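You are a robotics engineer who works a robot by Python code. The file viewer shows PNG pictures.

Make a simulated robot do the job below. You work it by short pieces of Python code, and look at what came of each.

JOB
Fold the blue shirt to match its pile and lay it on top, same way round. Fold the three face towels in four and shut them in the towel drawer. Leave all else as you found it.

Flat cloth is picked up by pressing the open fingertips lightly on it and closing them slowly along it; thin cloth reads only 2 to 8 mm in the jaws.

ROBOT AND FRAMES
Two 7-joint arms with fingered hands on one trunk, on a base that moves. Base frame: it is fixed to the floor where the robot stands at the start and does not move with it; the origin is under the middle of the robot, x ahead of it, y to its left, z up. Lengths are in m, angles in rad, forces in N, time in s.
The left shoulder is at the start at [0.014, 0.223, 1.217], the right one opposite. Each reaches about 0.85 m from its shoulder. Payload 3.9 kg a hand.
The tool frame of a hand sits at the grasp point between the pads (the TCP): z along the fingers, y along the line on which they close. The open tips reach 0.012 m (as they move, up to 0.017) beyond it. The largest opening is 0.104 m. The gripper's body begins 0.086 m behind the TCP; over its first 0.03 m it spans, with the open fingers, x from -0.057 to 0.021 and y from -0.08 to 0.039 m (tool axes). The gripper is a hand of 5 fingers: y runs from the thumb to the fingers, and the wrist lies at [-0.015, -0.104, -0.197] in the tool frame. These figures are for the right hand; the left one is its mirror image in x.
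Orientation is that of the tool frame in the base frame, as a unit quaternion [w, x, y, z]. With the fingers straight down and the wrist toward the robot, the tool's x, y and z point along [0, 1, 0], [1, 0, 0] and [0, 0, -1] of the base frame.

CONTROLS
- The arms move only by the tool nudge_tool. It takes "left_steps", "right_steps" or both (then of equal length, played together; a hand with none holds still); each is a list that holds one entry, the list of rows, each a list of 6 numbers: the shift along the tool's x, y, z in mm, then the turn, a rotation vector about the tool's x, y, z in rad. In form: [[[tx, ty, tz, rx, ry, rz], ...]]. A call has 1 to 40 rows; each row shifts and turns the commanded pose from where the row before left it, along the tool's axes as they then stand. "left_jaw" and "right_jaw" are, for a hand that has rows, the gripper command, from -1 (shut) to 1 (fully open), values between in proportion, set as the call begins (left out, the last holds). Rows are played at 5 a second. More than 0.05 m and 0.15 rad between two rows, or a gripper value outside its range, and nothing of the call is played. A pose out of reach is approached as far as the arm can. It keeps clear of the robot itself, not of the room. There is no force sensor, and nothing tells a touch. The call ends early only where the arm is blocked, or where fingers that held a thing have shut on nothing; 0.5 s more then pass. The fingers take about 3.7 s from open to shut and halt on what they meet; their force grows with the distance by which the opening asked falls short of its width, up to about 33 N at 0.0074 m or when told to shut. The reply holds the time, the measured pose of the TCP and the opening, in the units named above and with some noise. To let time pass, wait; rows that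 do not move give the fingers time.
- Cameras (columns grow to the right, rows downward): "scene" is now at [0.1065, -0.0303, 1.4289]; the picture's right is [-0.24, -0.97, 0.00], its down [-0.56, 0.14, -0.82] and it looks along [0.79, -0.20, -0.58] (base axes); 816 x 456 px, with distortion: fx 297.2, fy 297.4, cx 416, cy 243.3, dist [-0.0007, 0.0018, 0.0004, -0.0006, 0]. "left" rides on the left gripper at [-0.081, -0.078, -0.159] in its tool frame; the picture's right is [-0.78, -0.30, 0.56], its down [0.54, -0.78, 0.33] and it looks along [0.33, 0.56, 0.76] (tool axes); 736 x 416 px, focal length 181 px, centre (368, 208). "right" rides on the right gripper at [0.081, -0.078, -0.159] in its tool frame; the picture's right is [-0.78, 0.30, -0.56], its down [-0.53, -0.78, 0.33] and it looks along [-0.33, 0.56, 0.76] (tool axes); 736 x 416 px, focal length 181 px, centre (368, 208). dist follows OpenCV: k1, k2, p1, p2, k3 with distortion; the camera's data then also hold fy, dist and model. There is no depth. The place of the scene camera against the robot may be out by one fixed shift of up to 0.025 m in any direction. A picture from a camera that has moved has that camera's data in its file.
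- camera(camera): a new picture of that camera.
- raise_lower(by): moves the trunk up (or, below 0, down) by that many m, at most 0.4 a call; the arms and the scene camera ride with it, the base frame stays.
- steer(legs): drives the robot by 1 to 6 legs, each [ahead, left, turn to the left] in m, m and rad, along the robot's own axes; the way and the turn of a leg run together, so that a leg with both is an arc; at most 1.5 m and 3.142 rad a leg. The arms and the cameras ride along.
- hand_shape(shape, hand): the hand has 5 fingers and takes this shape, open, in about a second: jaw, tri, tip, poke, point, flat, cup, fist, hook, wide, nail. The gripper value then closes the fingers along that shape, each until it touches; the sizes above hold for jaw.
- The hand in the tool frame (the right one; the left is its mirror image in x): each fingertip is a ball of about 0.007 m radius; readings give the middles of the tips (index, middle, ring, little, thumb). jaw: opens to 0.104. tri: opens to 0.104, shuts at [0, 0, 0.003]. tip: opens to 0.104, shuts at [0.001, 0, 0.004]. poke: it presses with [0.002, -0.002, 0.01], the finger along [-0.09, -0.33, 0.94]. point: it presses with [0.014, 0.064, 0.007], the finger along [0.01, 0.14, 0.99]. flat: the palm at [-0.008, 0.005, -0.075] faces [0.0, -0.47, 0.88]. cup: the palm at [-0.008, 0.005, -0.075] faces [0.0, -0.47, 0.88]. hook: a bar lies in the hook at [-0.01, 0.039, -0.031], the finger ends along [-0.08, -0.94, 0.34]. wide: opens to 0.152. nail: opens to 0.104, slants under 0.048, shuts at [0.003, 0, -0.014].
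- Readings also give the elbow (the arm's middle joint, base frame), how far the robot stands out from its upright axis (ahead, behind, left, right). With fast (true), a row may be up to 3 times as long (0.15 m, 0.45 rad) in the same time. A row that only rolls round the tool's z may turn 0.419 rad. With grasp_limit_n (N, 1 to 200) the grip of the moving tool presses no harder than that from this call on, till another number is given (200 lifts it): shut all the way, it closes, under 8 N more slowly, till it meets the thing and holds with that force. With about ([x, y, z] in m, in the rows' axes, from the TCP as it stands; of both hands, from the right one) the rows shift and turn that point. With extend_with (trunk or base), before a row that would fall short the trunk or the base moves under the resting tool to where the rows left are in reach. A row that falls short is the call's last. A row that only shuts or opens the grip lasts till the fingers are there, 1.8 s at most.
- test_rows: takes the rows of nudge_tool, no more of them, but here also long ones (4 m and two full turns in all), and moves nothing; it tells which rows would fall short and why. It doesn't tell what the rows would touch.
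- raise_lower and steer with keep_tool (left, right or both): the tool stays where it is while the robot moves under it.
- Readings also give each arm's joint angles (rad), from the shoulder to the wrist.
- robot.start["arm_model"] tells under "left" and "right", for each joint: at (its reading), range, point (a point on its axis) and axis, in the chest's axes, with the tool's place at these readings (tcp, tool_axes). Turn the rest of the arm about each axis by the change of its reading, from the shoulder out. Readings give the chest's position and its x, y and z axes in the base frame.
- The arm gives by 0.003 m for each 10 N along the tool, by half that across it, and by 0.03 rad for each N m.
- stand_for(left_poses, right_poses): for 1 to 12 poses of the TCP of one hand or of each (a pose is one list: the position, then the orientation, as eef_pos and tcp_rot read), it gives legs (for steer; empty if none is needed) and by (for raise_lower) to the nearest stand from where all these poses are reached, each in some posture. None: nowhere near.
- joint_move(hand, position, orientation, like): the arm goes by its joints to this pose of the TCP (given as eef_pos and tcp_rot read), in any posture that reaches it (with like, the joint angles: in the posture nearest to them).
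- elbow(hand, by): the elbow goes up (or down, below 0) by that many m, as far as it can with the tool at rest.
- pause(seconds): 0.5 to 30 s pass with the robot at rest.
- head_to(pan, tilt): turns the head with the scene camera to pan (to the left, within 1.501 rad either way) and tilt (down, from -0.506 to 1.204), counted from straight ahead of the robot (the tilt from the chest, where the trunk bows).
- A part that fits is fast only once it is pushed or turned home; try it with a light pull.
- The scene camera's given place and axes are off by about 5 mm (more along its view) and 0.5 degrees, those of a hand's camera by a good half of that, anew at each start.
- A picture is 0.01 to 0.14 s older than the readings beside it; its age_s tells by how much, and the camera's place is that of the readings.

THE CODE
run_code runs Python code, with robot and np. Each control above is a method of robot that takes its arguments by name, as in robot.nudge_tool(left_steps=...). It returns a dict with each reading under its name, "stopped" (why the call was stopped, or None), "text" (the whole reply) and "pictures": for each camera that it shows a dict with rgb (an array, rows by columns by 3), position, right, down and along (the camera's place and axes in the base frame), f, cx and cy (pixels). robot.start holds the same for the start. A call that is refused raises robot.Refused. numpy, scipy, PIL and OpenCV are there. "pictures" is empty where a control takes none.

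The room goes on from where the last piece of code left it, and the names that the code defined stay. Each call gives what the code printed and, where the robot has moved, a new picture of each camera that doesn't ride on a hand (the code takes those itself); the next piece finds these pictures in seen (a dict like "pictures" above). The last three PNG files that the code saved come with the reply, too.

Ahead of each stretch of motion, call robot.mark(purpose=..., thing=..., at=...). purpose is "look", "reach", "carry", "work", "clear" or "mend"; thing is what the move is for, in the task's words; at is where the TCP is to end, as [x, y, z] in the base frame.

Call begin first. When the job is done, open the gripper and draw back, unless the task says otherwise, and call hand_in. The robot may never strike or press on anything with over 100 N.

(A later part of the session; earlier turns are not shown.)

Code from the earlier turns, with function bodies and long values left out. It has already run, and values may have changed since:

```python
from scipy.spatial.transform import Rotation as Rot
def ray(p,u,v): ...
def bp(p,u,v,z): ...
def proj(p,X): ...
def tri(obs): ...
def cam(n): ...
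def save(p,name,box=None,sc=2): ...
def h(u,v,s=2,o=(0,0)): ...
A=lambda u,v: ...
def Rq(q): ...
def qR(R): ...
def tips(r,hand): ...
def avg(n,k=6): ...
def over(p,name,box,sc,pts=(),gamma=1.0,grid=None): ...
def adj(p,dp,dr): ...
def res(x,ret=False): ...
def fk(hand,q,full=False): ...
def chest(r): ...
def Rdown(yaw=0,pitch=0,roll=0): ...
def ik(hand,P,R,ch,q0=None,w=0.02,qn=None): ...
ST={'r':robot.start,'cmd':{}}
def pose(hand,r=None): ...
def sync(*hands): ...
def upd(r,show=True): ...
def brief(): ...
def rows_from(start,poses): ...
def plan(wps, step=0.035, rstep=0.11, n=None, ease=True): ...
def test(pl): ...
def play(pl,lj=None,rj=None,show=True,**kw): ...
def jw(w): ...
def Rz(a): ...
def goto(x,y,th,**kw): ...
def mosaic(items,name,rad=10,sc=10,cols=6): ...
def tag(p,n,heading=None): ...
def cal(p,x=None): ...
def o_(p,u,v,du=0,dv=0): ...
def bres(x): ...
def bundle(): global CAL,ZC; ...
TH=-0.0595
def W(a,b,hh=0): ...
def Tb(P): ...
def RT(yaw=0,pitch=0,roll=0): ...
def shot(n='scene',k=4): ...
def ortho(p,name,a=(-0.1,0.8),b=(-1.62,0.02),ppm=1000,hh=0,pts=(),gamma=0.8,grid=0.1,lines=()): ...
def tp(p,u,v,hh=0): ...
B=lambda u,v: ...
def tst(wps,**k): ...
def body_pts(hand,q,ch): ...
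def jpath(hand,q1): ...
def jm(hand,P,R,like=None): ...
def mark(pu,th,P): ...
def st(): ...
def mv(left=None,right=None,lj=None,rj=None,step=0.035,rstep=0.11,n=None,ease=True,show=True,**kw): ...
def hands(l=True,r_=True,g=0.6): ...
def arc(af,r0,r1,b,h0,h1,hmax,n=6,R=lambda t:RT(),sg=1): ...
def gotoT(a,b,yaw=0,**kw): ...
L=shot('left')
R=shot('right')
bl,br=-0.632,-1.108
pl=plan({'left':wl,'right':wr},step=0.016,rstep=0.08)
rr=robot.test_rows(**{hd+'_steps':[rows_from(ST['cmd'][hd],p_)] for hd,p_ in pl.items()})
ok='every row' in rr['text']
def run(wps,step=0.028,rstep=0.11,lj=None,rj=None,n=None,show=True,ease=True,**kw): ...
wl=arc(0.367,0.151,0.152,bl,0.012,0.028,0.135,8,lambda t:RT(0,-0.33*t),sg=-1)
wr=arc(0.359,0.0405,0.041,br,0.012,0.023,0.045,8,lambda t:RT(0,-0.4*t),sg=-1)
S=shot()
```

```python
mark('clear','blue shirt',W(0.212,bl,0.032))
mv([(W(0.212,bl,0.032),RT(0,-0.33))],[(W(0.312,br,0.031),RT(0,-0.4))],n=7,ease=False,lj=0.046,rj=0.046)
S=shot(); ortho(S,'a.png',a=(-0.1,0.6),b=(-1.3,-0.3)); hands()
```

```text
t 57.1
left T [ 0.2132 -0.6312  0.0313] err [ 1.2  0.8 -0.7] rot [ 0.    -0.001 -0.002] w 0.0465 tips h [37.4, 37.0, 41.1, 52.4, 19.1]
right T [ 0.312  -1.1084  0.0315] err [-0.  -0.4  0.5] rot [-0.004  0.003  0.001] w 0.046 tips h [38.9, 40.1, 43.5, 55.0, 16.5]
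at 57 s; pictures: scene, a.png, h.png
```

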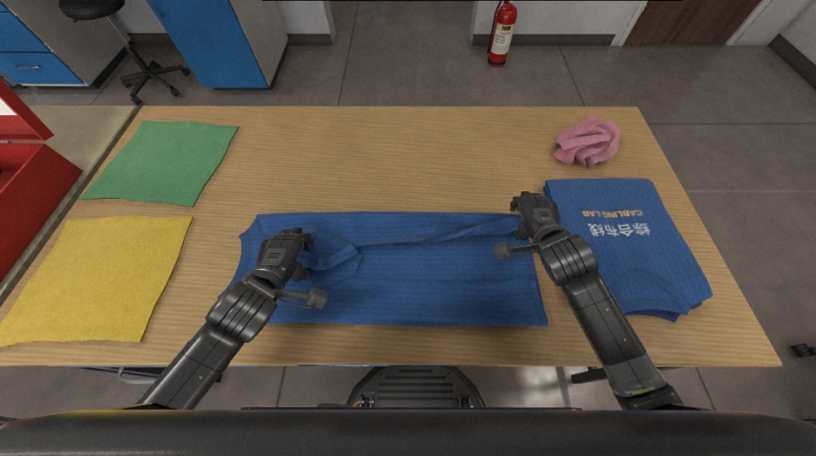

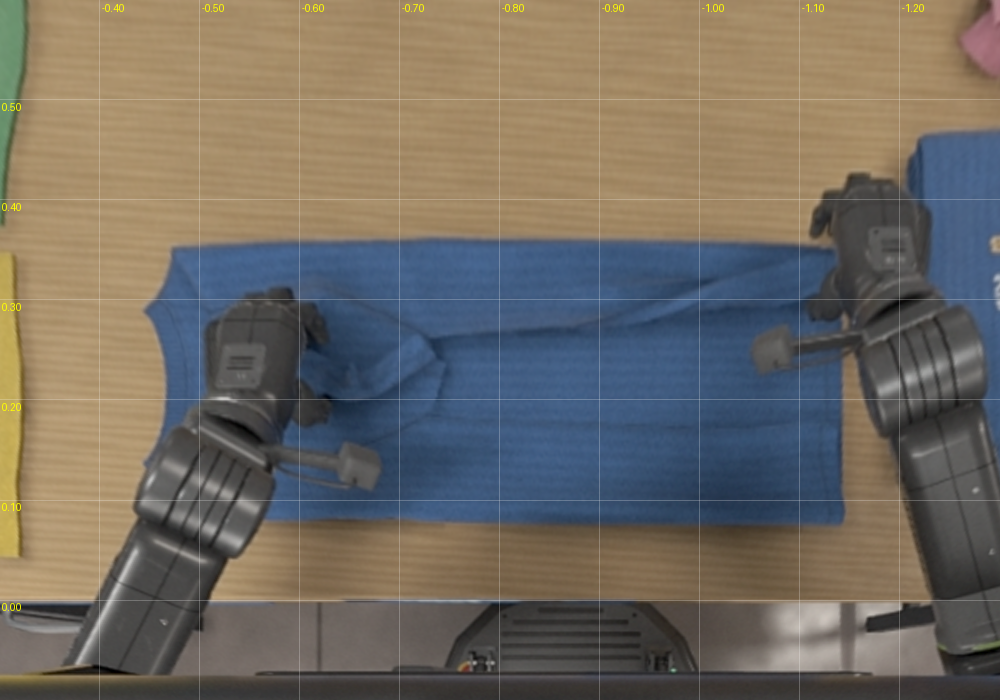

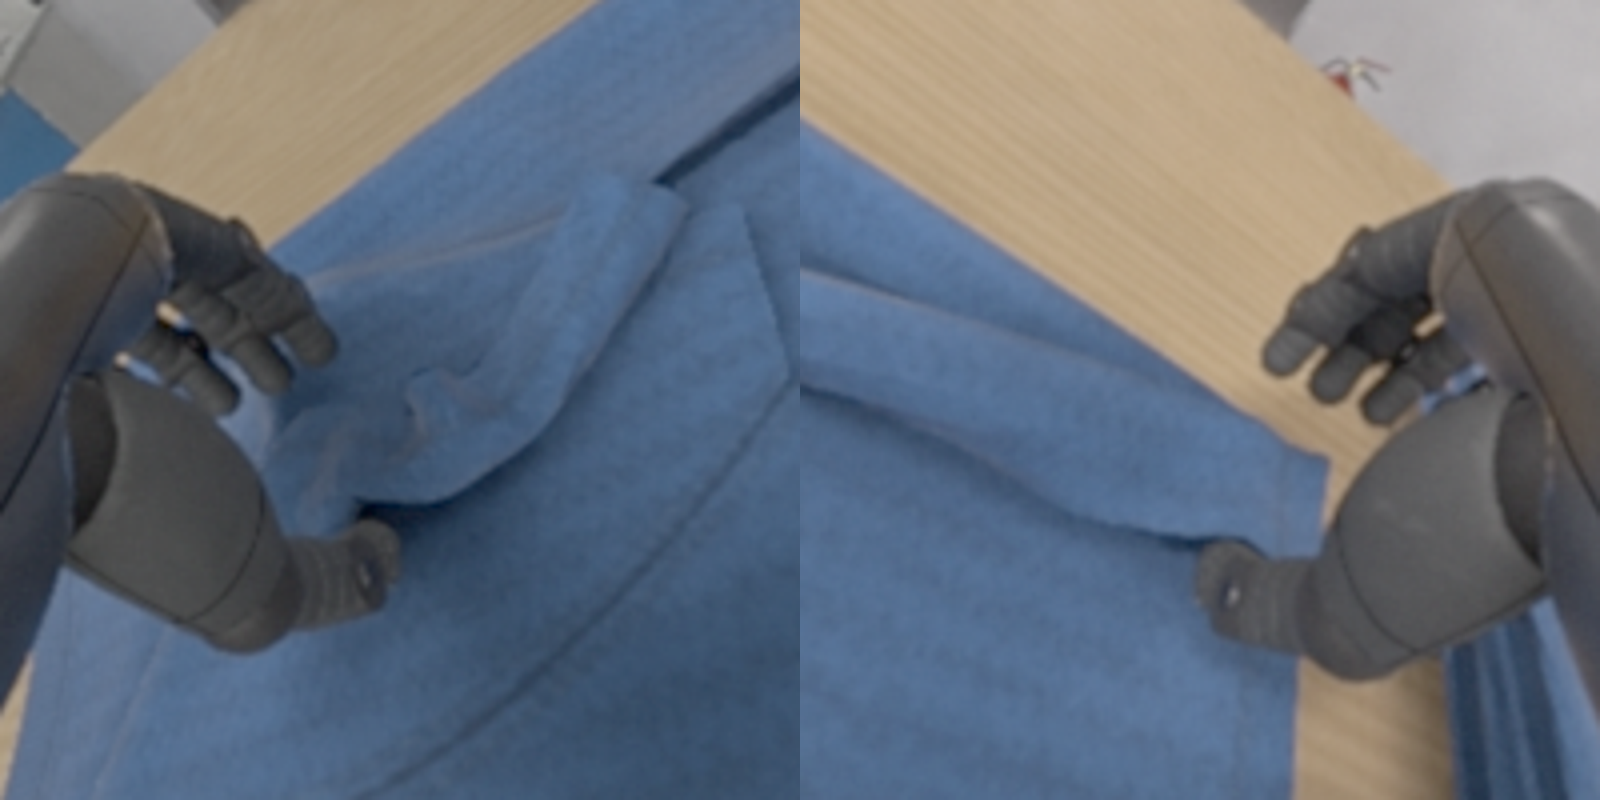

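```python
R=shot('right');L=shot('left')
def onb(p,u,v,b):
    o=Tb(p['position']); d=Rz(-TH)@ray(p,u,v); return o+d*(b-o[1])/d[1]
def hr(x,y): return h(x-800,y,4,(246,130))
def hl(x,y): return h(x,y,4,(290,130))
for b_ in(-1.136,-1.142): print(onb(R,*hr(1328,460),b_),onb(R,*hr(1322,553),b_))
over(S,'a.png',(380,170,580,290),8,[],0.6,10)
```

```text
[ 0.3358 -1.136   0.0185] [ 0.3035 -1.136   0.0167]
[ 0.3444 -1.142   0.0115] [ 0.3103 -1.142   0.0096]
at 57 s; pictures: a.png
```

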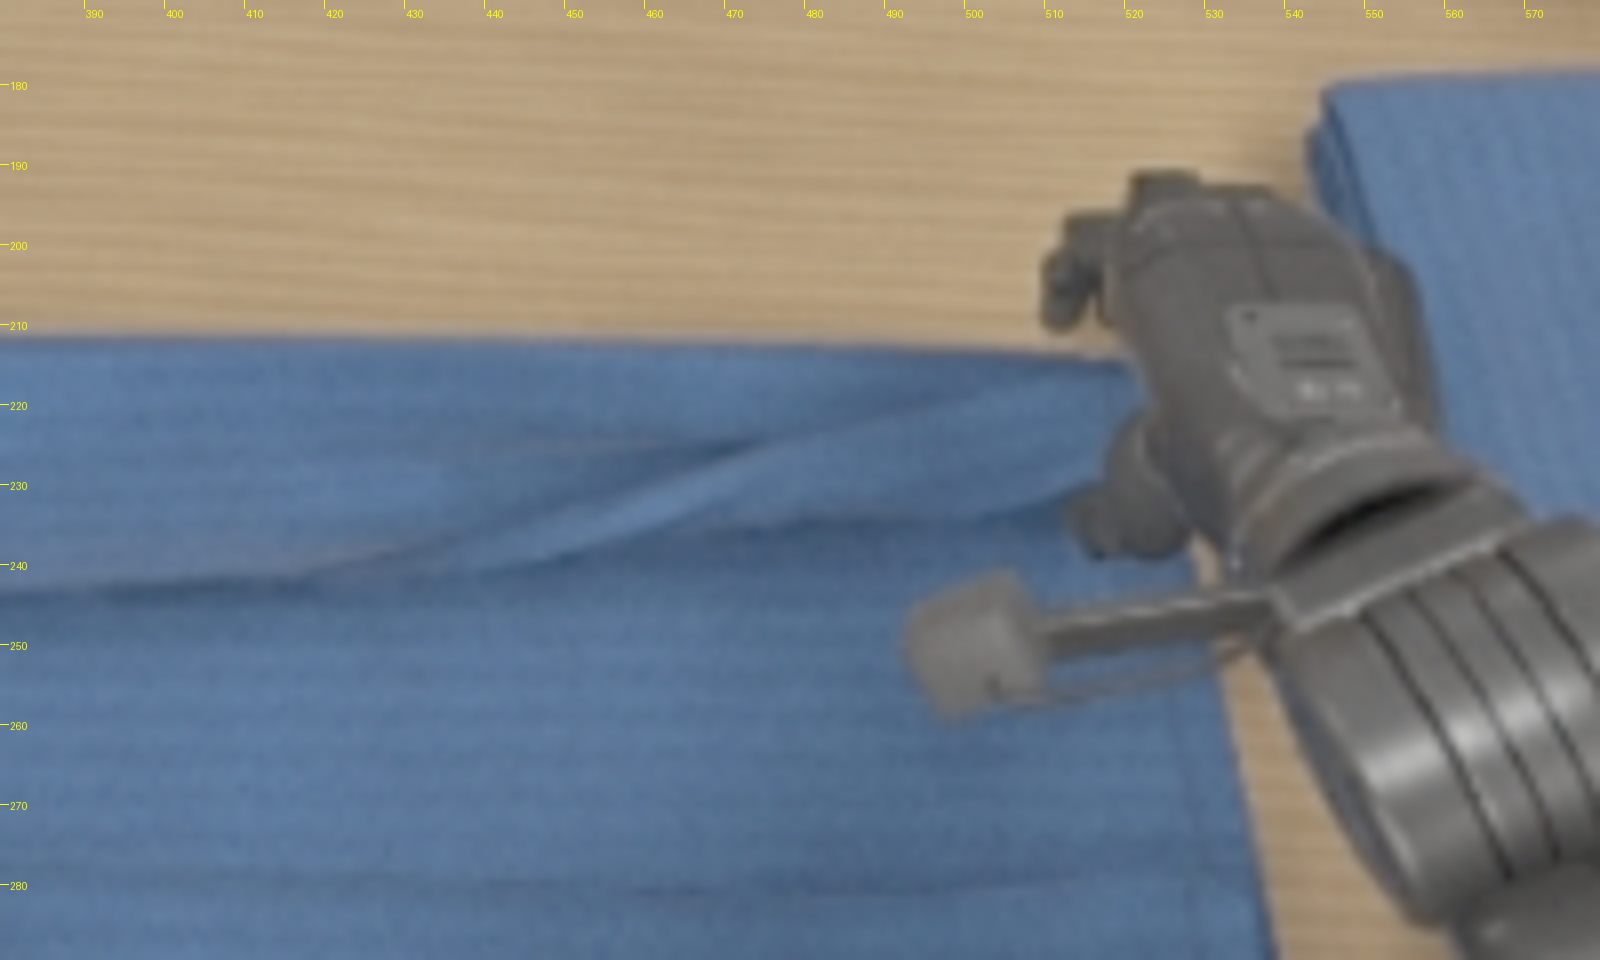

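```python
wl=[(W(0.216,bl,0.0235),RT(0,0.15)),(W(0.15,bl,0.0225),RT(0,0.2)),(W(0.10,bl,0.0235),RT(0,0.2)),(W(0.09,bl-0.02,0.07),RT(-0.2,0.15))]
wr=[(W(0.309,br,0.0245),RT(0,0.15)),(W(0.265,br,0.0225),RT(0,0.2)),(W(0.225,br,0.0225),RT(0,0.2)),(W(0.225,br,0.07),RT(0.2,0.15))]
mark('work','blue shirt',wl[-1][0]); run({'left':wl,'right':wr},step=0.02)
S=shot(); ortho(S,'a.png',a=(-0.1,0.6),b=(-1.3,-0.3)); 
L=shot('left');R=shot('right'); over(L,'l.png',(200,0,636,316),2.5,[],0.6); over(R,'r.png',(100,0,536,316),2.5,[],0.6)
```

```text
NOT RUN: left hand would fall short: row 14, 15 (row 14: joint 4 at its end (1 is at the shoulder); short by 0.009 m and 0.017 rad; the last pose is in reach with the trunk moved by 0.05 m; with extend_with the robot looks for a place from which the rows are in reach)
Traceback (most recent call last):
  File "code32", line 4, in <module>
    mark('work','blue shirt',wl[-1][0]); run({'left':wl,'right':wr},step=0.02)
                                         ~~~^^^^^^^^^^^^^^^^^^^^^^^^^^^^^^^^^^
  File "code29", line 6, in run
    print('NOT RUN:',' | '.join(l for l in rr['text'].split('\n') if 'fingertips at' not in l)); raise RuntimeError('out of reach')
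                                                                                                 ^^^^^^^^^^^^^^^^^^^^^^^^^^^^^^^^^^
RuntimeError: out of reach
at 57 s; pictures: scene
```

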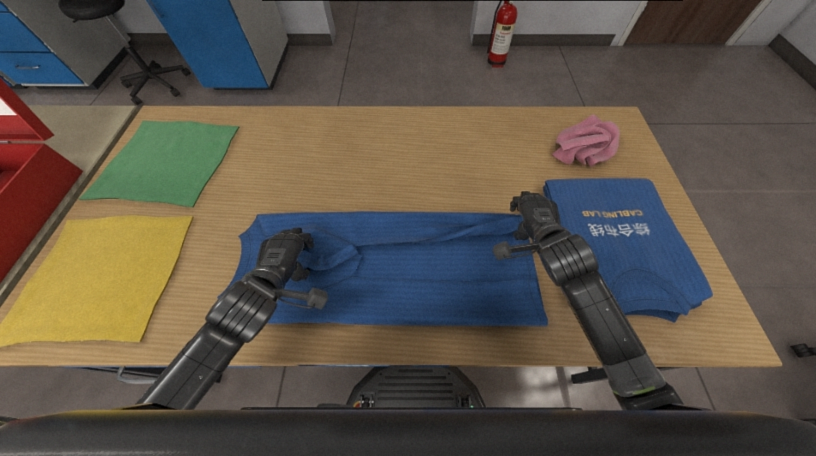

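```python
wl=[(W(0.216,bl,0.0235),RT(0,0.15)),(W(0.15,bl,0.0235),RT(0,0.23)),(W(0.105,bl,0.026),RT(0,0.3)),(W(0.10,bl-0.02,0.06),RT(-0.2,0.35))]
mark('work','blue shirt',wl[-1][0]); run({'left':wl,'right':wr},step=0.02)
S=shot(); ortho(S,'a.png',a=(-0.1,0.6),b=(-1.3,-0.3)); 
L=shot('left');R=shot('right'); over(L,'l.png',(200,0,636,316),2.5,[],0.6); over(R,'r.png',(100,0,536,316),2.5,[],0.6)
```

```text
t 61.3
left T [ 0.101  -0.6521  0.0593] err [ 1.  -0.1 -0.7] rot [-0.004 -0.004  0.002] w 0.0468 tips h [45.6, 44.9, 48.4, 59.2, 67.6]
right T [ 0.2258 -1.108   0.0706] err [ 0.8 -0.   0.6] rot [-0.003  0.002 -0.004] w 0.046 tips h [62.0, 62.0, 65.7, 77.6, 72.1]
at 61 s; pictures: scene, a.png, l.png, r.png
```

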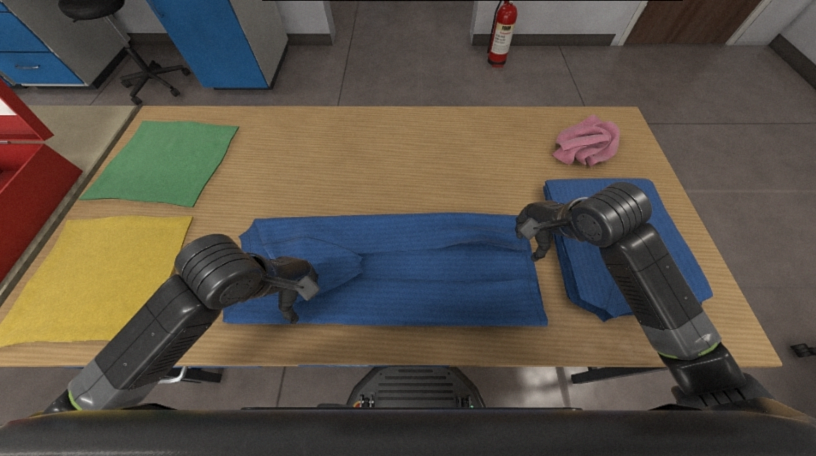

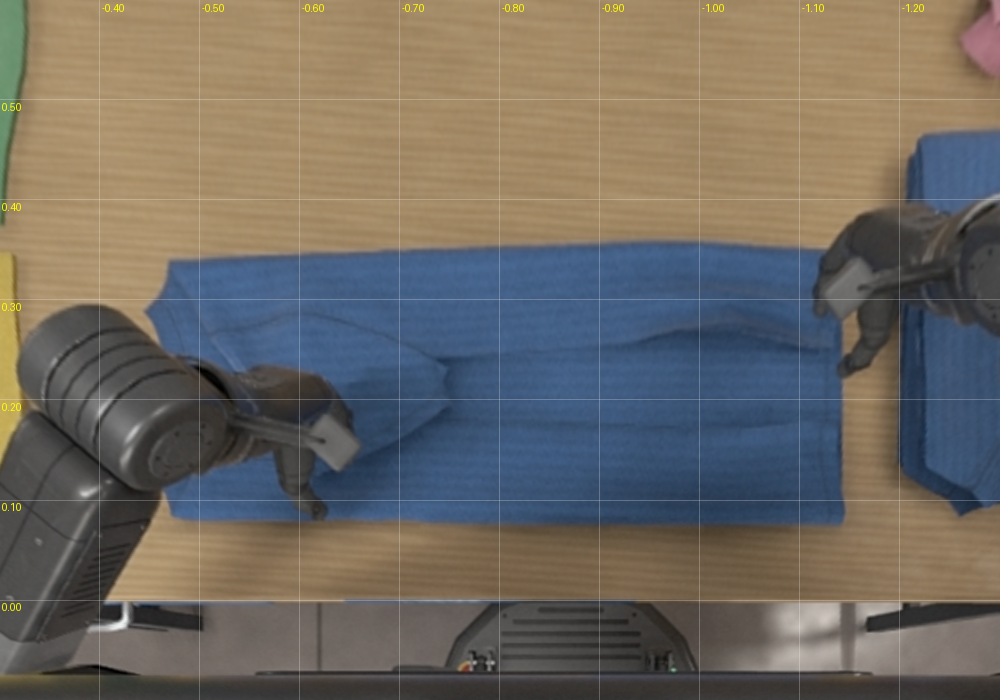

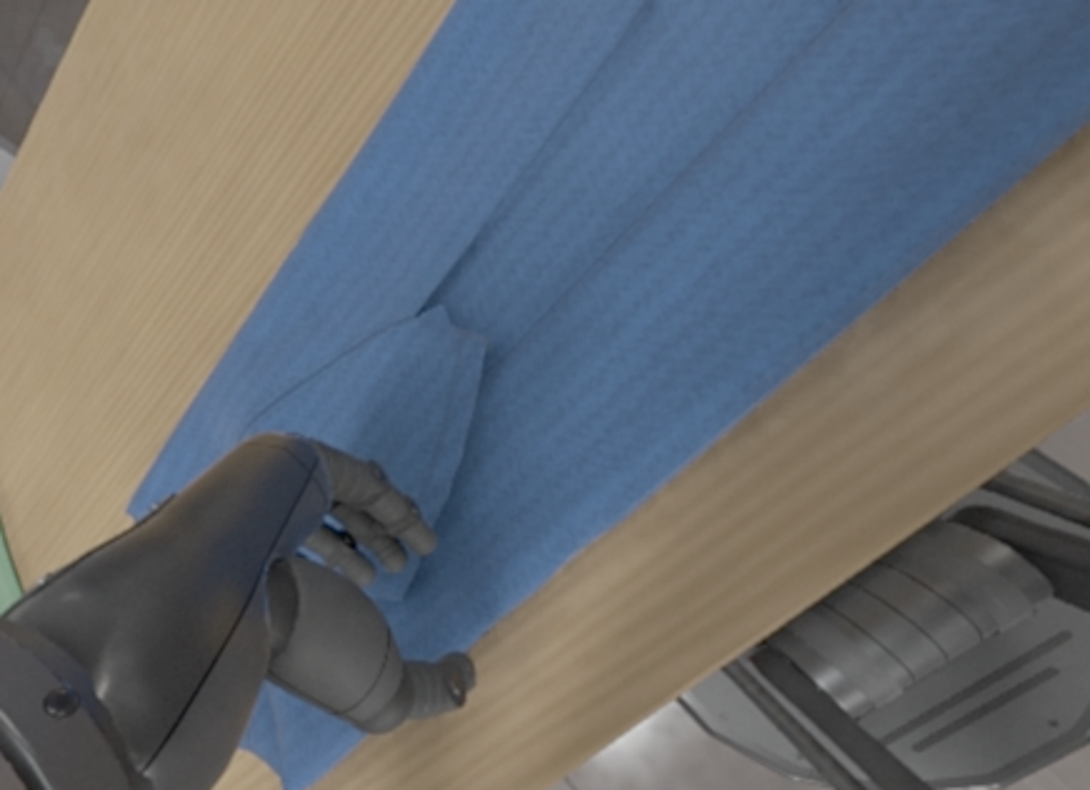

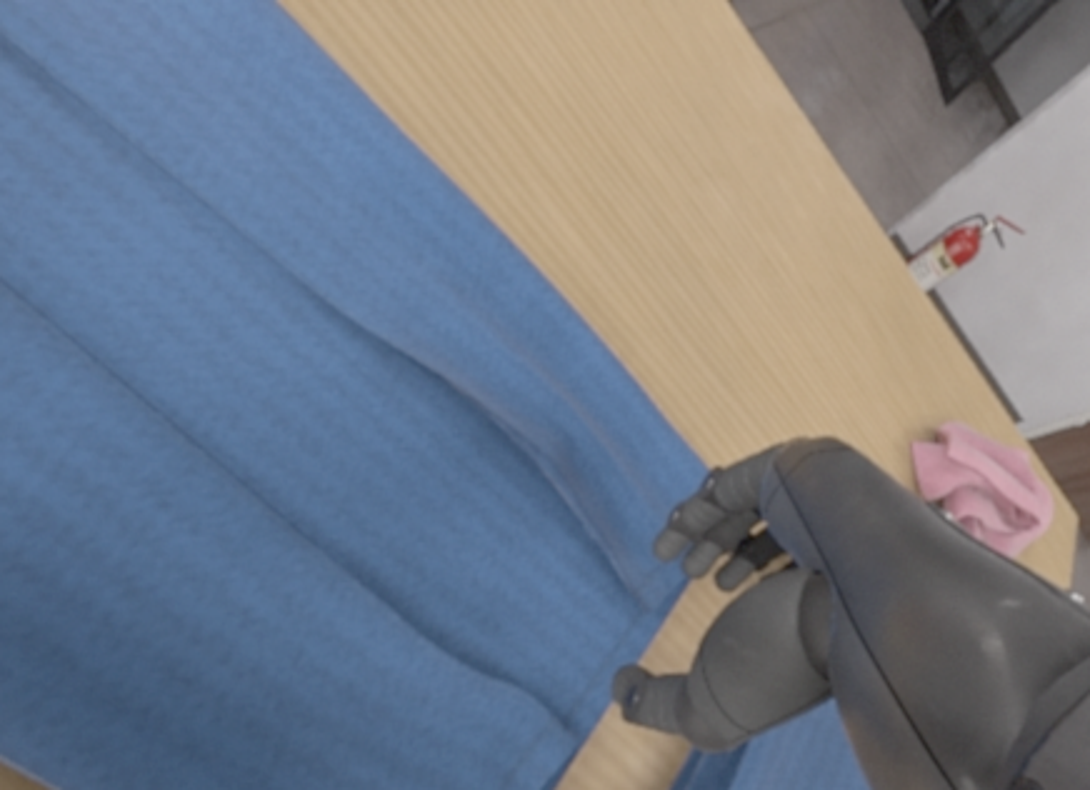

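```python
hp=np.pi/2
def chest_at(a,b,yaw,dz=0):
    R=Rz(TH+yaw); P=W(a,b); P[2]=0
    return P+R@np.array([-0.026,0,1.217+dz]), R@Rot.from_euler('y',0.0142).as_matrix()
QN=np.array([0.6,0.9,0,1.3,0,-0.5,0])
def chk(hand,poses,stand,q=None):
    ch=chest_at(*stand); q=np.array(ST['r'][hand+'_joint angles']) if q is None else q
    for P_,R_ in poses:
        q,e1,e2=ik(hand,P_,R_,ch,q0=q,qn=QN,w=0.01)
        el=fk(hand,q,True)[2][3]
        print(' ',hand,np.round(Tb(P_),3),'q',np.round(q,2),'err',round(e1,3),round(e2,3),'elbow(chest)',np.round(el,2))
    return q
wl=[(W(0.12,-0.85,0.07),RT(-1.0,0.1)),(W(0.113,-1.107,0.05),RT(-hp))]
wr=[(W(0.27,-1.108,0.07),RT(1.0,0.05)),(W(0.305,-1.107,0.05),RT(hp))]
tst({'left':wl+[(W(0.113,-1.107,0.01),RT(-hp)),(W(0.113,-0.9,0.18),RT(-hp))],'right':wr+[(W(0.305,-1.107,0.01),RT(hp)),(W(0.305,-0.9,0.18),RT(hp))]},step=0.04,rstep=0.14)
chk('left',wl+[(W(0.113,-0.9,0.18),RT(-hp))],(-0.15,-0.87,0));chk('right',wr+[(W(0.305,-0.9,0.18),RT(hp))],(-0.15,-0.87,0))
for stand in[(-0.22,-0.85,0.7),(-0.2,-0.8,0.5),(-0.2,-0.9,0.6)]:
    print(stand)
    chk('left',[(W(0.113,-0.87,0.2),RT(-hp)),(W(0.113,-0.57,0.03),RT(-hp)),(W(0.113,-0.46,0.03),RT(-hp)),(W(0.113,-0.7,0.08),RT(0)),(W(0.113,-0.8,0.01),RT(1.2))],stand)
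    chk('right',[(W(0.305,-0.87,0.2),RT(hp)),(W(0.305,-0.57,0.03),RT(hp,0.3)),(W(0.305,-0.46,0.03),RT(hp,-0.2)),(W(0.305,-0.8,0.01),RT(hp))],stand)
```

```text
22 every row is in reach
  left [ 0.12 -0.85  0.07] q [ 0.31  0.41 -0.88  2.28  0.49 -1.54  0.13] err 0.0 0.0 elbow(chest) [ 0.15  0.34 -0.29]
  left [ 0.113 -1.107  0.05 ] q [ 0.49 -0.23 -1.08  1.53  0.56 -1.33 -0.36] err 0.0 0.0 elbow(chest) [ 0.2   0.13 -0.27]
  left [ 0.113 -0.9    0.18 ] q [ 0.75  0.34 -0.93  2.25  1.09 -1.56 -0.09] err 0.0 0.0 elbow(chest) [ 0.26  0.32 -0.22]
  right [ 0.27  -1.108  0.07 ] q [ 0.36  0.8  -0.4   1.83  1.18 -1.27 -0.53] err 0.0 0.0 elbow(chest) [ 0.14 -0.45 -0.21]
  right [ 0.305 -1.107  0.05 ] q [ 0.54  0.53 -0.3   1.4   1.26 -1.64 -1.3 ] err 0.0 0.0 elbow(chest) [ 0.2  -0.38 -0.23]
  right [ 0.305 -0.9    0.18 ] q [ 0.83  0.25 -0.58  1.6   1.18 -1.68 -0.71] err 0.0 0.0 elbow(chest) [ 0.29 -0.29 -0.2 ]
(-0.22, -0.85, 0.7)
  left [ 0.113 -0.87   0.2  ] q [ 0.87 -0.37 -0.99  1.47  1.15 -1.72 -0.75] err 0.0 0.0 elbow(chest) [ 0.27  0.09 -0.19]
  left [ 0.113 -0.57   0.03 ] q [ 0.75 -0.02 -0.56  1.07  1.   -1.81 -1.64] err 0.0 0.0 elbow(chest) [ 0.27  0.21 -0.23]
  left [ 0.113 -0.46   0.03 ] q [ 0.95 -0.04 -0.27  0.63  0.77 -1.85 -2.  ] err 0.0 0.0 elbow(chest) [ 0.32  0.21 -0.18]
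  left [ 0.113 -0.7    0.08 ] q [ 0.33 -0.05 -0.85  1.92  0.08 -1.53  0.22] err 0.0 0.0 elbow(chest) [ 0.16  0.19 -0.3 ]
  left [ 0.113 -0.8    0.01 ] q [ 0.55 -0.37 -1.46  1.32 -0.13 -1.97  1.85] err 0.0 0.001 elbow(chest) [ 0.2   0.09 -0.25]
  right [ 0.305 -0.87   0.2  ] q [ 0.19  1.02  0.12  1.93  1.48 -1.48 -0.53] err 0.0 0.0 elbow(chest) [ 0.09 -0.5  -0.16]
  right [ 0.305 -0.57   0.03 ] q [ 0.86  0.05 -0.35  0.89  0.5  -1.41 -0.63] err 0.0 0.0 elbow(chest) [ 0.3  -0.23 -0.2 ]
  right [ 0.305 -0.46   0.03 ] q [ 0.88 -0.06 -0.14  0.67  0.73 -0.95 -0.97] err 0.0 0.0 elbow(chest) [ 0.3  -0.2  -0.19]
  right [ 0.305 -0.8    0.01 ] q [ 0.21  0.76 -0.25  1.63  1.2  -1.13 -0.73] err 0.0 0.0 elbow(chest) [ 0.11 -0.44 -0.23]
(-0.2, -0.8, 0.5)
  left [ 0.113 -0.87   0.2  ] q [ 0.83 -0.28 -1.    1.64  1.08 -1.68 -0.53] err 0.0 0.0 elbow(chest) [ 0.28  0.12 -0.2 ]
  left [ 0.113 -0.57   0.03 ] q [ 0.59  0.27 -0.66  1.5   1.2  -1.69 -1.33] err 0.0 0.0 elbow(chest) [ 0.23  0.3  -0.26]
  left [ 0.113 -0.46   0.03 ] q [ 0.65  0.32 -0.47  1.28  1.18 -1.82 -1.6 ] err 0.0 0.0 elbow(chest) [ 0.24  0.32 -0.24]
  left [ 0.113 -0.7    0.08 ] q [ 0.17 -0.04 -0.83  2.08 -0.12 -1.61  0.32] err 0.0 0.0 elbow(chest) [ 0.11  0.2  -0.32]
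  left [ 0.113 -0.8    0.01 ] q [ 0.25 -0.37 -1.22  1.41 -0.56 -1.98  1.73] err 0.005 0.041 elbow(chest) [ 0.12  0.09 -0.29]
  right [ 0.305 -0.87   0.2  ] q [ 0.44  0.94 -0.13  1.88  1.48 -1.54 -0.61] err 0.0 0.0 elbow(chest) [ 0.14 -0.48 -0.17]
  right [ 0.305 -0.57   0.03 ] q [ 0.84 -0.05 -0.45  0.94  0.51 -1.44 -0.67] err 0.0 0.0 elbow(chest) [ 0.29 -0.19 -0.2 ]
  right [ 0.305 -0.46   0.03 ] q [ 0.83 -0.17 -0.24  0.73  0.74 -1.   -0.99] err 0.0 0.0 elbow(chest) [ 0.29 -0.16 -0.2 ]
  right [ 0.305 -0.8    0.01 ] q [ 0.33  0.65 -0.35  1.59  1.18 -1.23 -0.84] err 0.0 0.0 elbow(chest) [ 0.14 -0.42 -0.24]
(-0.2, -0.9, 0.6)
  left [ 0.113 -0.87   0.2  ] q [ 0.85 -0.15 -0.92  1.68  1.23 -1.75 -0.69] err 0.0 0.0 elbow(chest) [ 0.29  0.16 -0.2 ]
  left [ 0.113 -0.57   0.03 ] q [ 0.71  0.19 -0.51  1.18  1.11 -1.84 -1.64] err 0.0 0.0 elbow(chest) [ 0.26  0.28 -0.23]
  left [ 0.113 -0.46   0.03 ] q [ 0.89  0.16 -0.26  0.74  0.88 -1.91 -2.02] err 0.0 0.0 elbow(chest) [ 0.3   0.27 -0.19]
  left [ 0.113 -0.7    0.08 ] q [ 0.32  0.15 -0.74  2.05  0.2  -1.53  0.26] err 0.0 0.0 elbow(chest) [ 0.16  0.26 -0.3 ]
  left [ 0.113 -0.8    0.01 ] q [ 0.06 -0.37 -0.92  1.55 -0.85 -1.77  1.32] err 0.0 0.0 elbow(chest) [ 0.07  0.09 -0.3 ]
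  right [ 0.305 -0.87   0.2  ] q [ 0.55  0.86 -0.27  1.9   1.35 -1.5  -0.42] err 0.0 0.0 elbow(chest) [ 0.17 -0.47 -0.17]
  right [ 0.305 -0.57   0.03 ] q [ 1.13 -0.25 -0.1   0.3   0.22 -1.17 -0.76] err 0.0 0.0 elbow(chest) [ 0.33 -0.14 -0.12]
  right [ 0.305 -0.46   0.03 ] q [ 1.14 -0.29  0.23  0.13  0.47 -0.68 -1.19] err 0.013 0.048 elbow(chest) [ 0.33 -0.13 -0.11]
  right [ 0.305 -0.8    0.01 ] q [ 1.1   0.18  0.34  0.06  0.46 -1.41 -1.47] err 0.071 0.394 elbow(chest) [ 0.33 -0.29 -0.13]
at 61 s; pictures: scene
```

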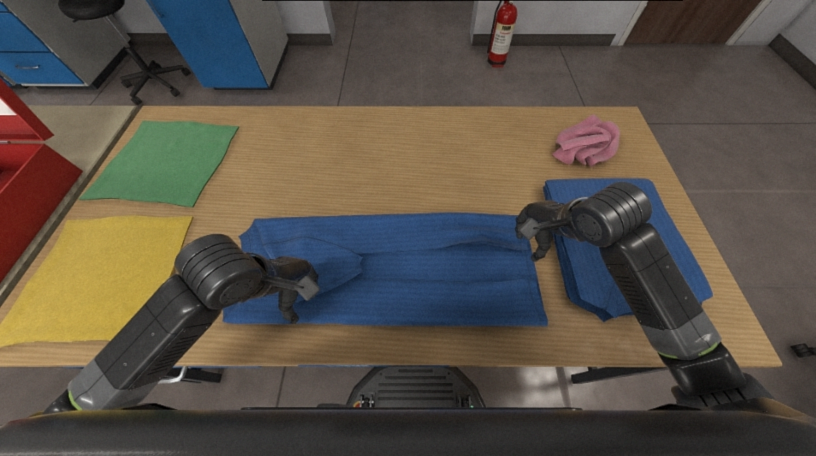

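```python
aL,aR=0.112,0.305
wl=[(W(0.12,-0.85,0.07),RT(-1.0,0.1)),(W(aL,-1.10,0.045),RT(-hp))]
wr=[(W(0.27,-1.108,0.07),RT(1.0,0.05)),(W(aR,-1.106,0.045),RT(hp))]
mark('reach','blue shirt',W(aL,-1.106,0.009)); run({'left':wl,'right':wr},step=0.04,rstep=0.13,show=False)
run({'left':[(W(aL,-1.106,0.0085),RT(-hp))],'right':[(W(aR,-1.106,0.0085),RT(hp))]},step=0.014)
L=shot('left');R=shot('right'); save(L,'l.png');save(R,'r.png')
```

```text
t 66.7
left T [ 0.1126 -1.1062  0.0115] err [ 0.6 -0.2  3. ] rot [-0.006  0.004  0.002] w 0.0463 tips h [8.2, 8.7, 11.3, 22.9, 9.0]
right T [ 0.3057 -1.1054  0.0118] err [0.7 0.6 3.3] rot [ 0.004 -0.006 -0.002] w 0.046 tips h [7.4, 8.3, 11.9, 24.1, 8.7]
at 67 s; pictures: scene, l.png, r.png
```

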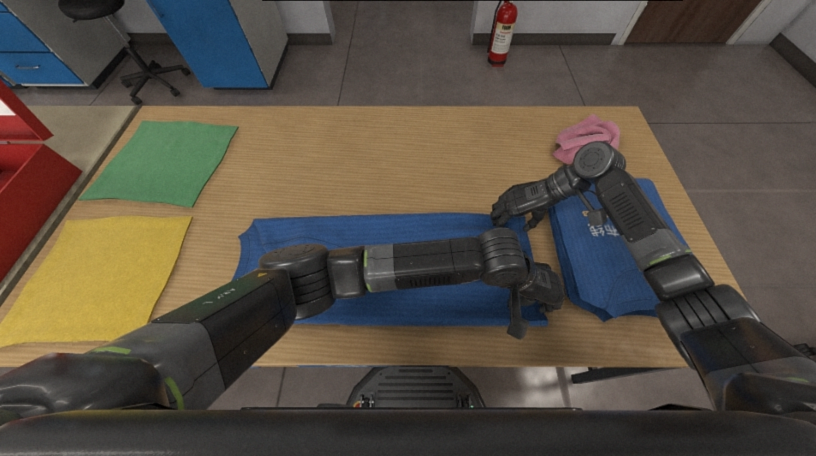

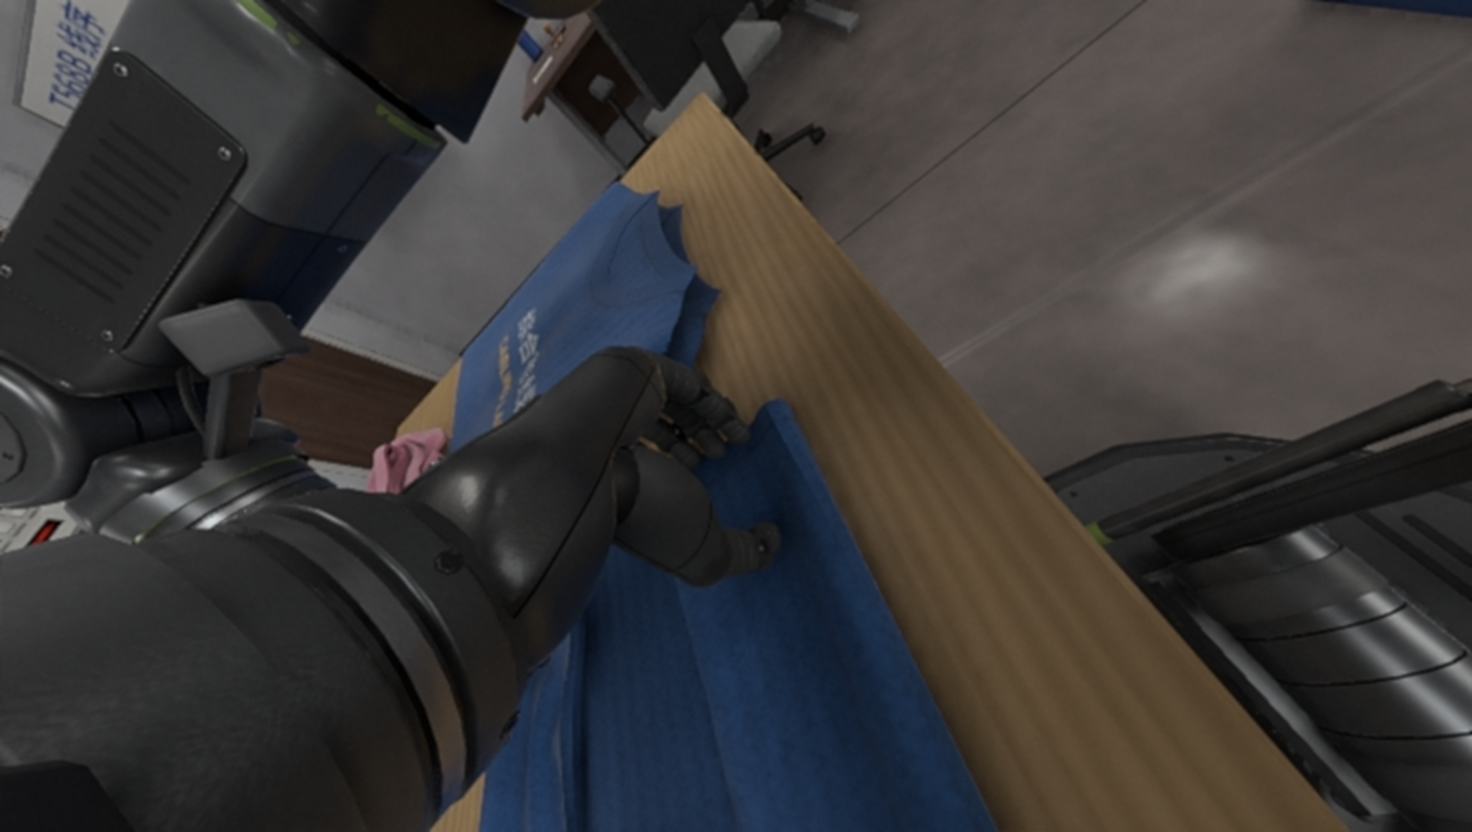

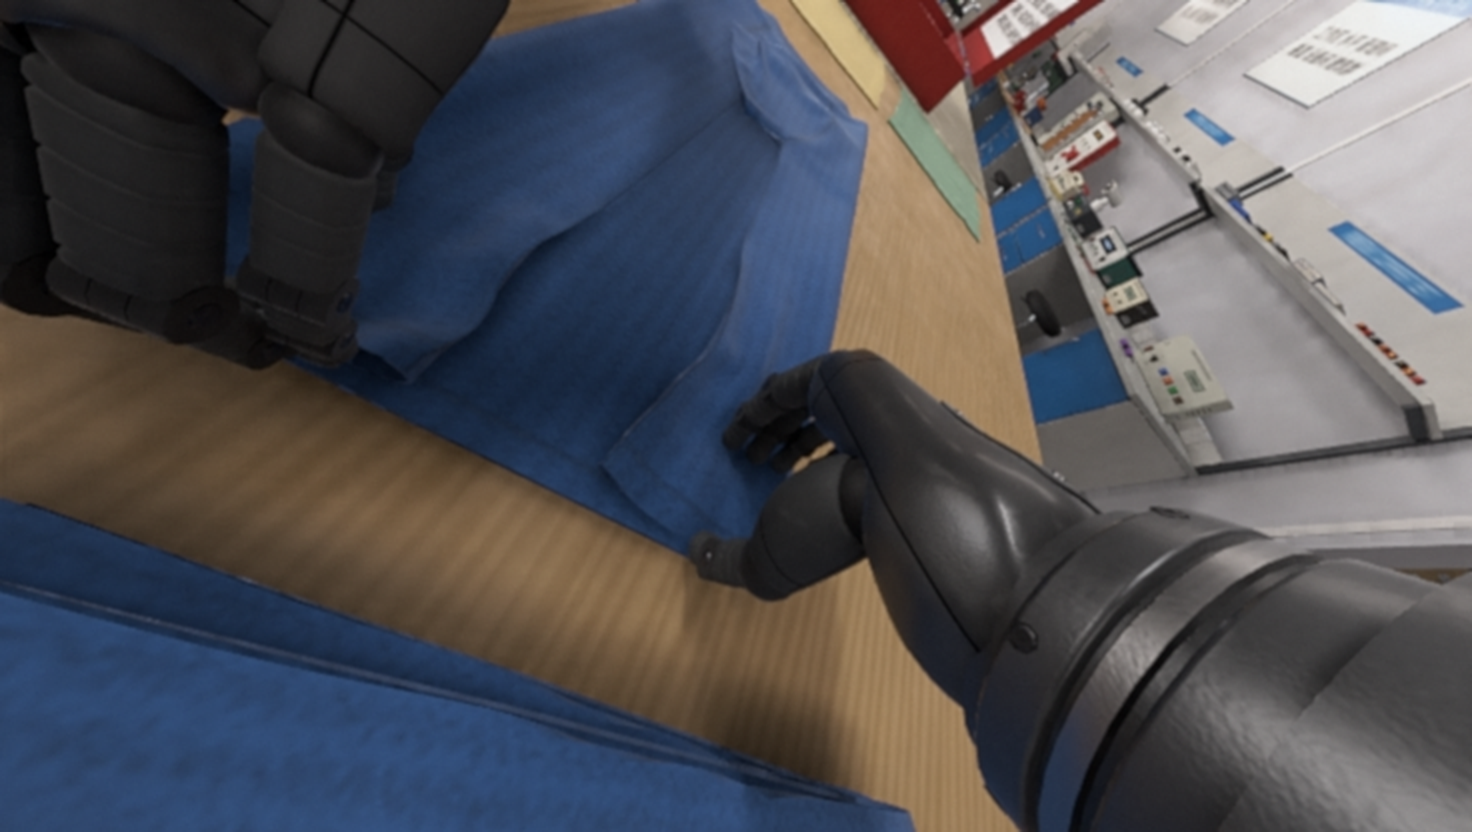

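```python
mark('work','blue shirt',W(aL,-1.06,0.05))
mv([(W(aL,-1.083,0.0097),RT(-hp))],[(W(aR,-1.083,0.0097),RT(hp))],n=8,ease=False,lj=0,rj=0)
run({'left':[(W(aL,-1.065,0.05),RT(-hp))],'right':[(W(aR,-1.065,0.05),RT(hp))]},step=0.02)
L=shot('left');R=shot('right'); over(L,'l.png',(200,100,536,416),3,[],0.6); over(R,'r.png',(50,50,500,366),3,[],0.6)
```

```text
t 68.9
left T [ 0.1122 -1.0838  0.0125] err [ 0.2 -0.8  2.8] rot [-0.008  0.004 -0.   ] w 0.0 tips h [7.6, 9.3, 11.4, 24.5, 9.7]
right T [ 0.3054 -1.0825  0.0126] err [0.4 0.5 2.9] rot [ 0.002 -0.008 -0.   ] w 0.0 tips h [8.6, 8.0, 13.0, 25.0, 8.4]
t 71.2
left T [ 0.1126 -1.0643  0.0492] err [ 0.6  0.7 -0.8] rot [0.    0.006 0.002] w 0.0 tips h [44.5, 45.4, 51.8, 61.2, 47.1]
right T [ 0.3057 -1.065   0.0507] err [ 0.7 -0.   0.7] rot [ 0.002 -0.004 -0.   ] w 0.0 tips h [44.9, 46.8, 50.8, 63.0, 46.7]
at 71 s; pictures: scene, l.png, r.png
```

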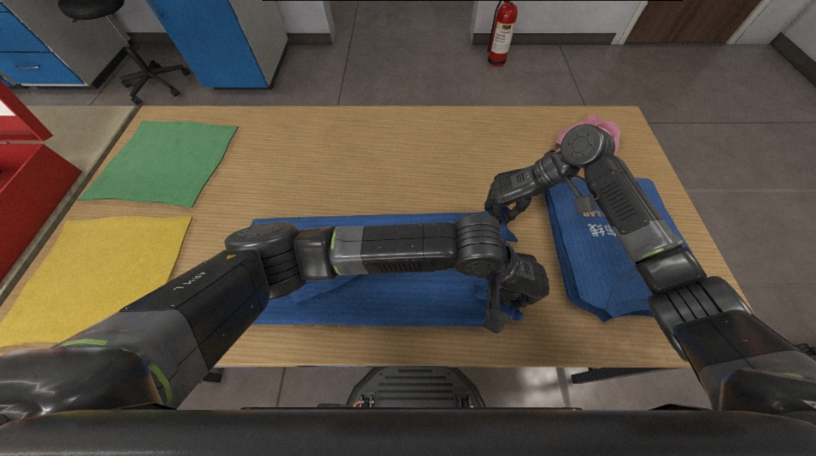

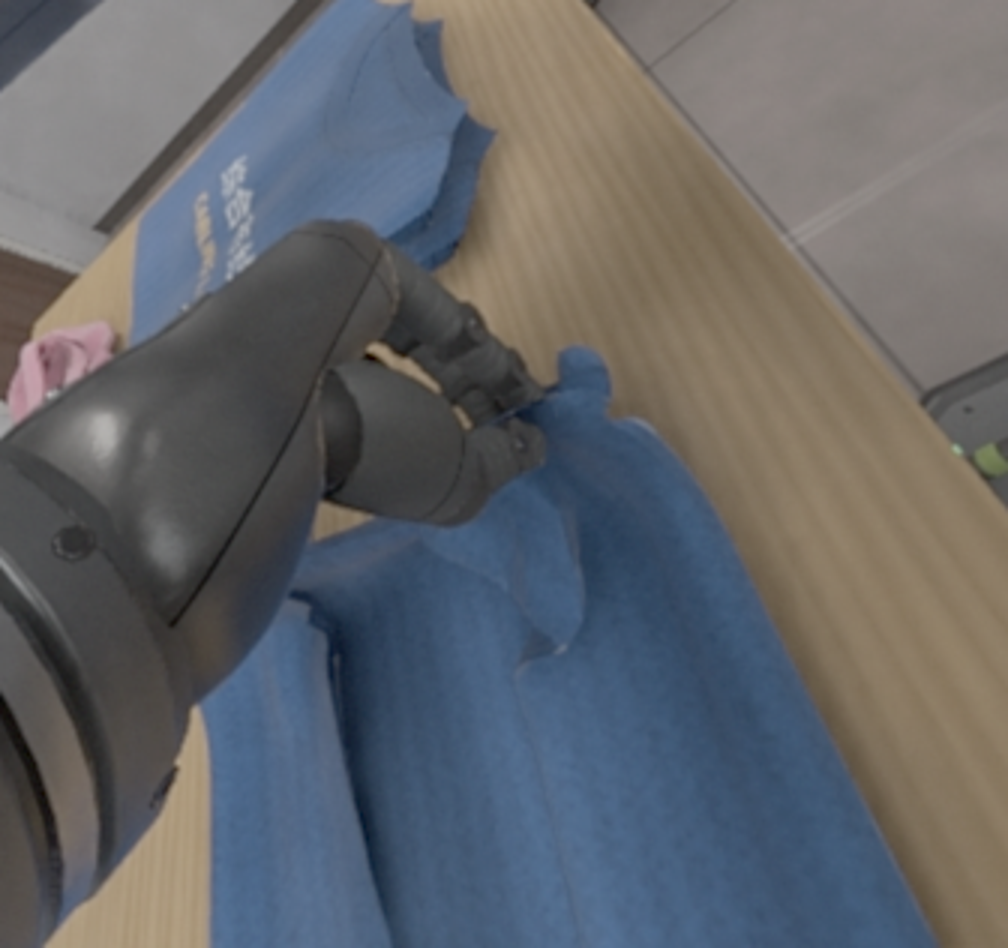

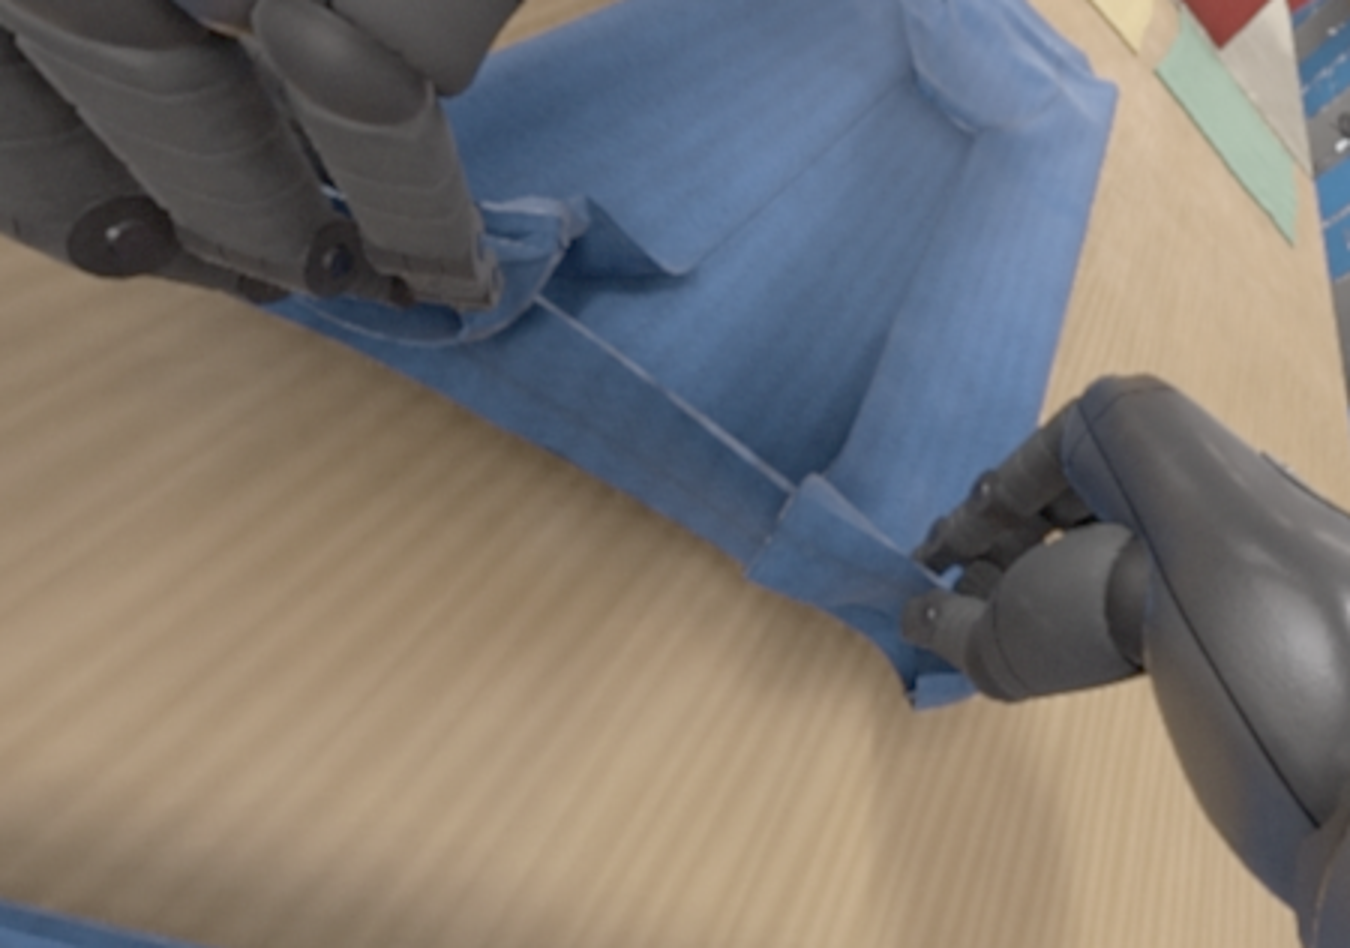

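```python
mark('work','blue shirt',W(aL,-0.545,0.03))
run({'left':[(W(aL,-1.01,0.14),RT(-hp)),(W(aL,-0.93,0.195),RT(-hp))],'right':[(W(aR,-1.01,0.14),RT(hp)),(W(aR,-0.93,0.195),RT(hp))]},step=0.03)
gotoT(-0.152,-0.61); st()
L=shot('left');R=shot('right'); save(L,'l.png');save(R,'r.png')
```

```text
t 74.2
left T [ 0.1126 -0.929   0.1942] err [ 0.6  1.  -0.8] rot [-0.002  0.006  0.002] w 0.0 tips h [189.6, 190.4, 195.5, 206.2, 192.1]
right T [ 0.3059 -0.929   0.1958] err [0.9 1.  0.8] rot [ 0.002 -0.002  0.002] w 0.0 tips h [190.0, 191.8, 195.9, 208.0, 191.8]
t 76.8 stopped None base [0.5051, -0.7862, -0.056] chest [0.4775, -0.7831, 1.2173] out [0.52, 0.35, 0.4, 0.4]
  left [0.7604, -0.8587, 0.9781] w 0.0 err [0. 0. 0.] q [1.072, 0.387, -1.225, 2.21, 1.185, -1.302, 0.106] el [0.808, -0.472, 1.071]
  right [0.9532, -0.8691, 0.9793] w 0.0 err [0. 0. 0.] q [0.881, 0.354, -0.613, 1.635, 1.295, -1.66, -0.693] el [0.745, -1.125, 1.028]
robot T [-0.1486 -0.6074] 0.003499999999999996
left T [ 0.1105 -0.6646  0.1941] err [0. 0. 0.] rot [0. 0. 0.] w 0.0 tips h [189.5, 190.3, 195.4, 206.1, 192.0]
right T [ 0.3036 -0.6635  0.1953] err [0. 0. 0.] rot [0. 0. 0.] w 0.0 tips h [189.5, 191.3, 195.3, 207.4, 191.3]
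at 77 s; pictures: scene, l.png, r.png
```

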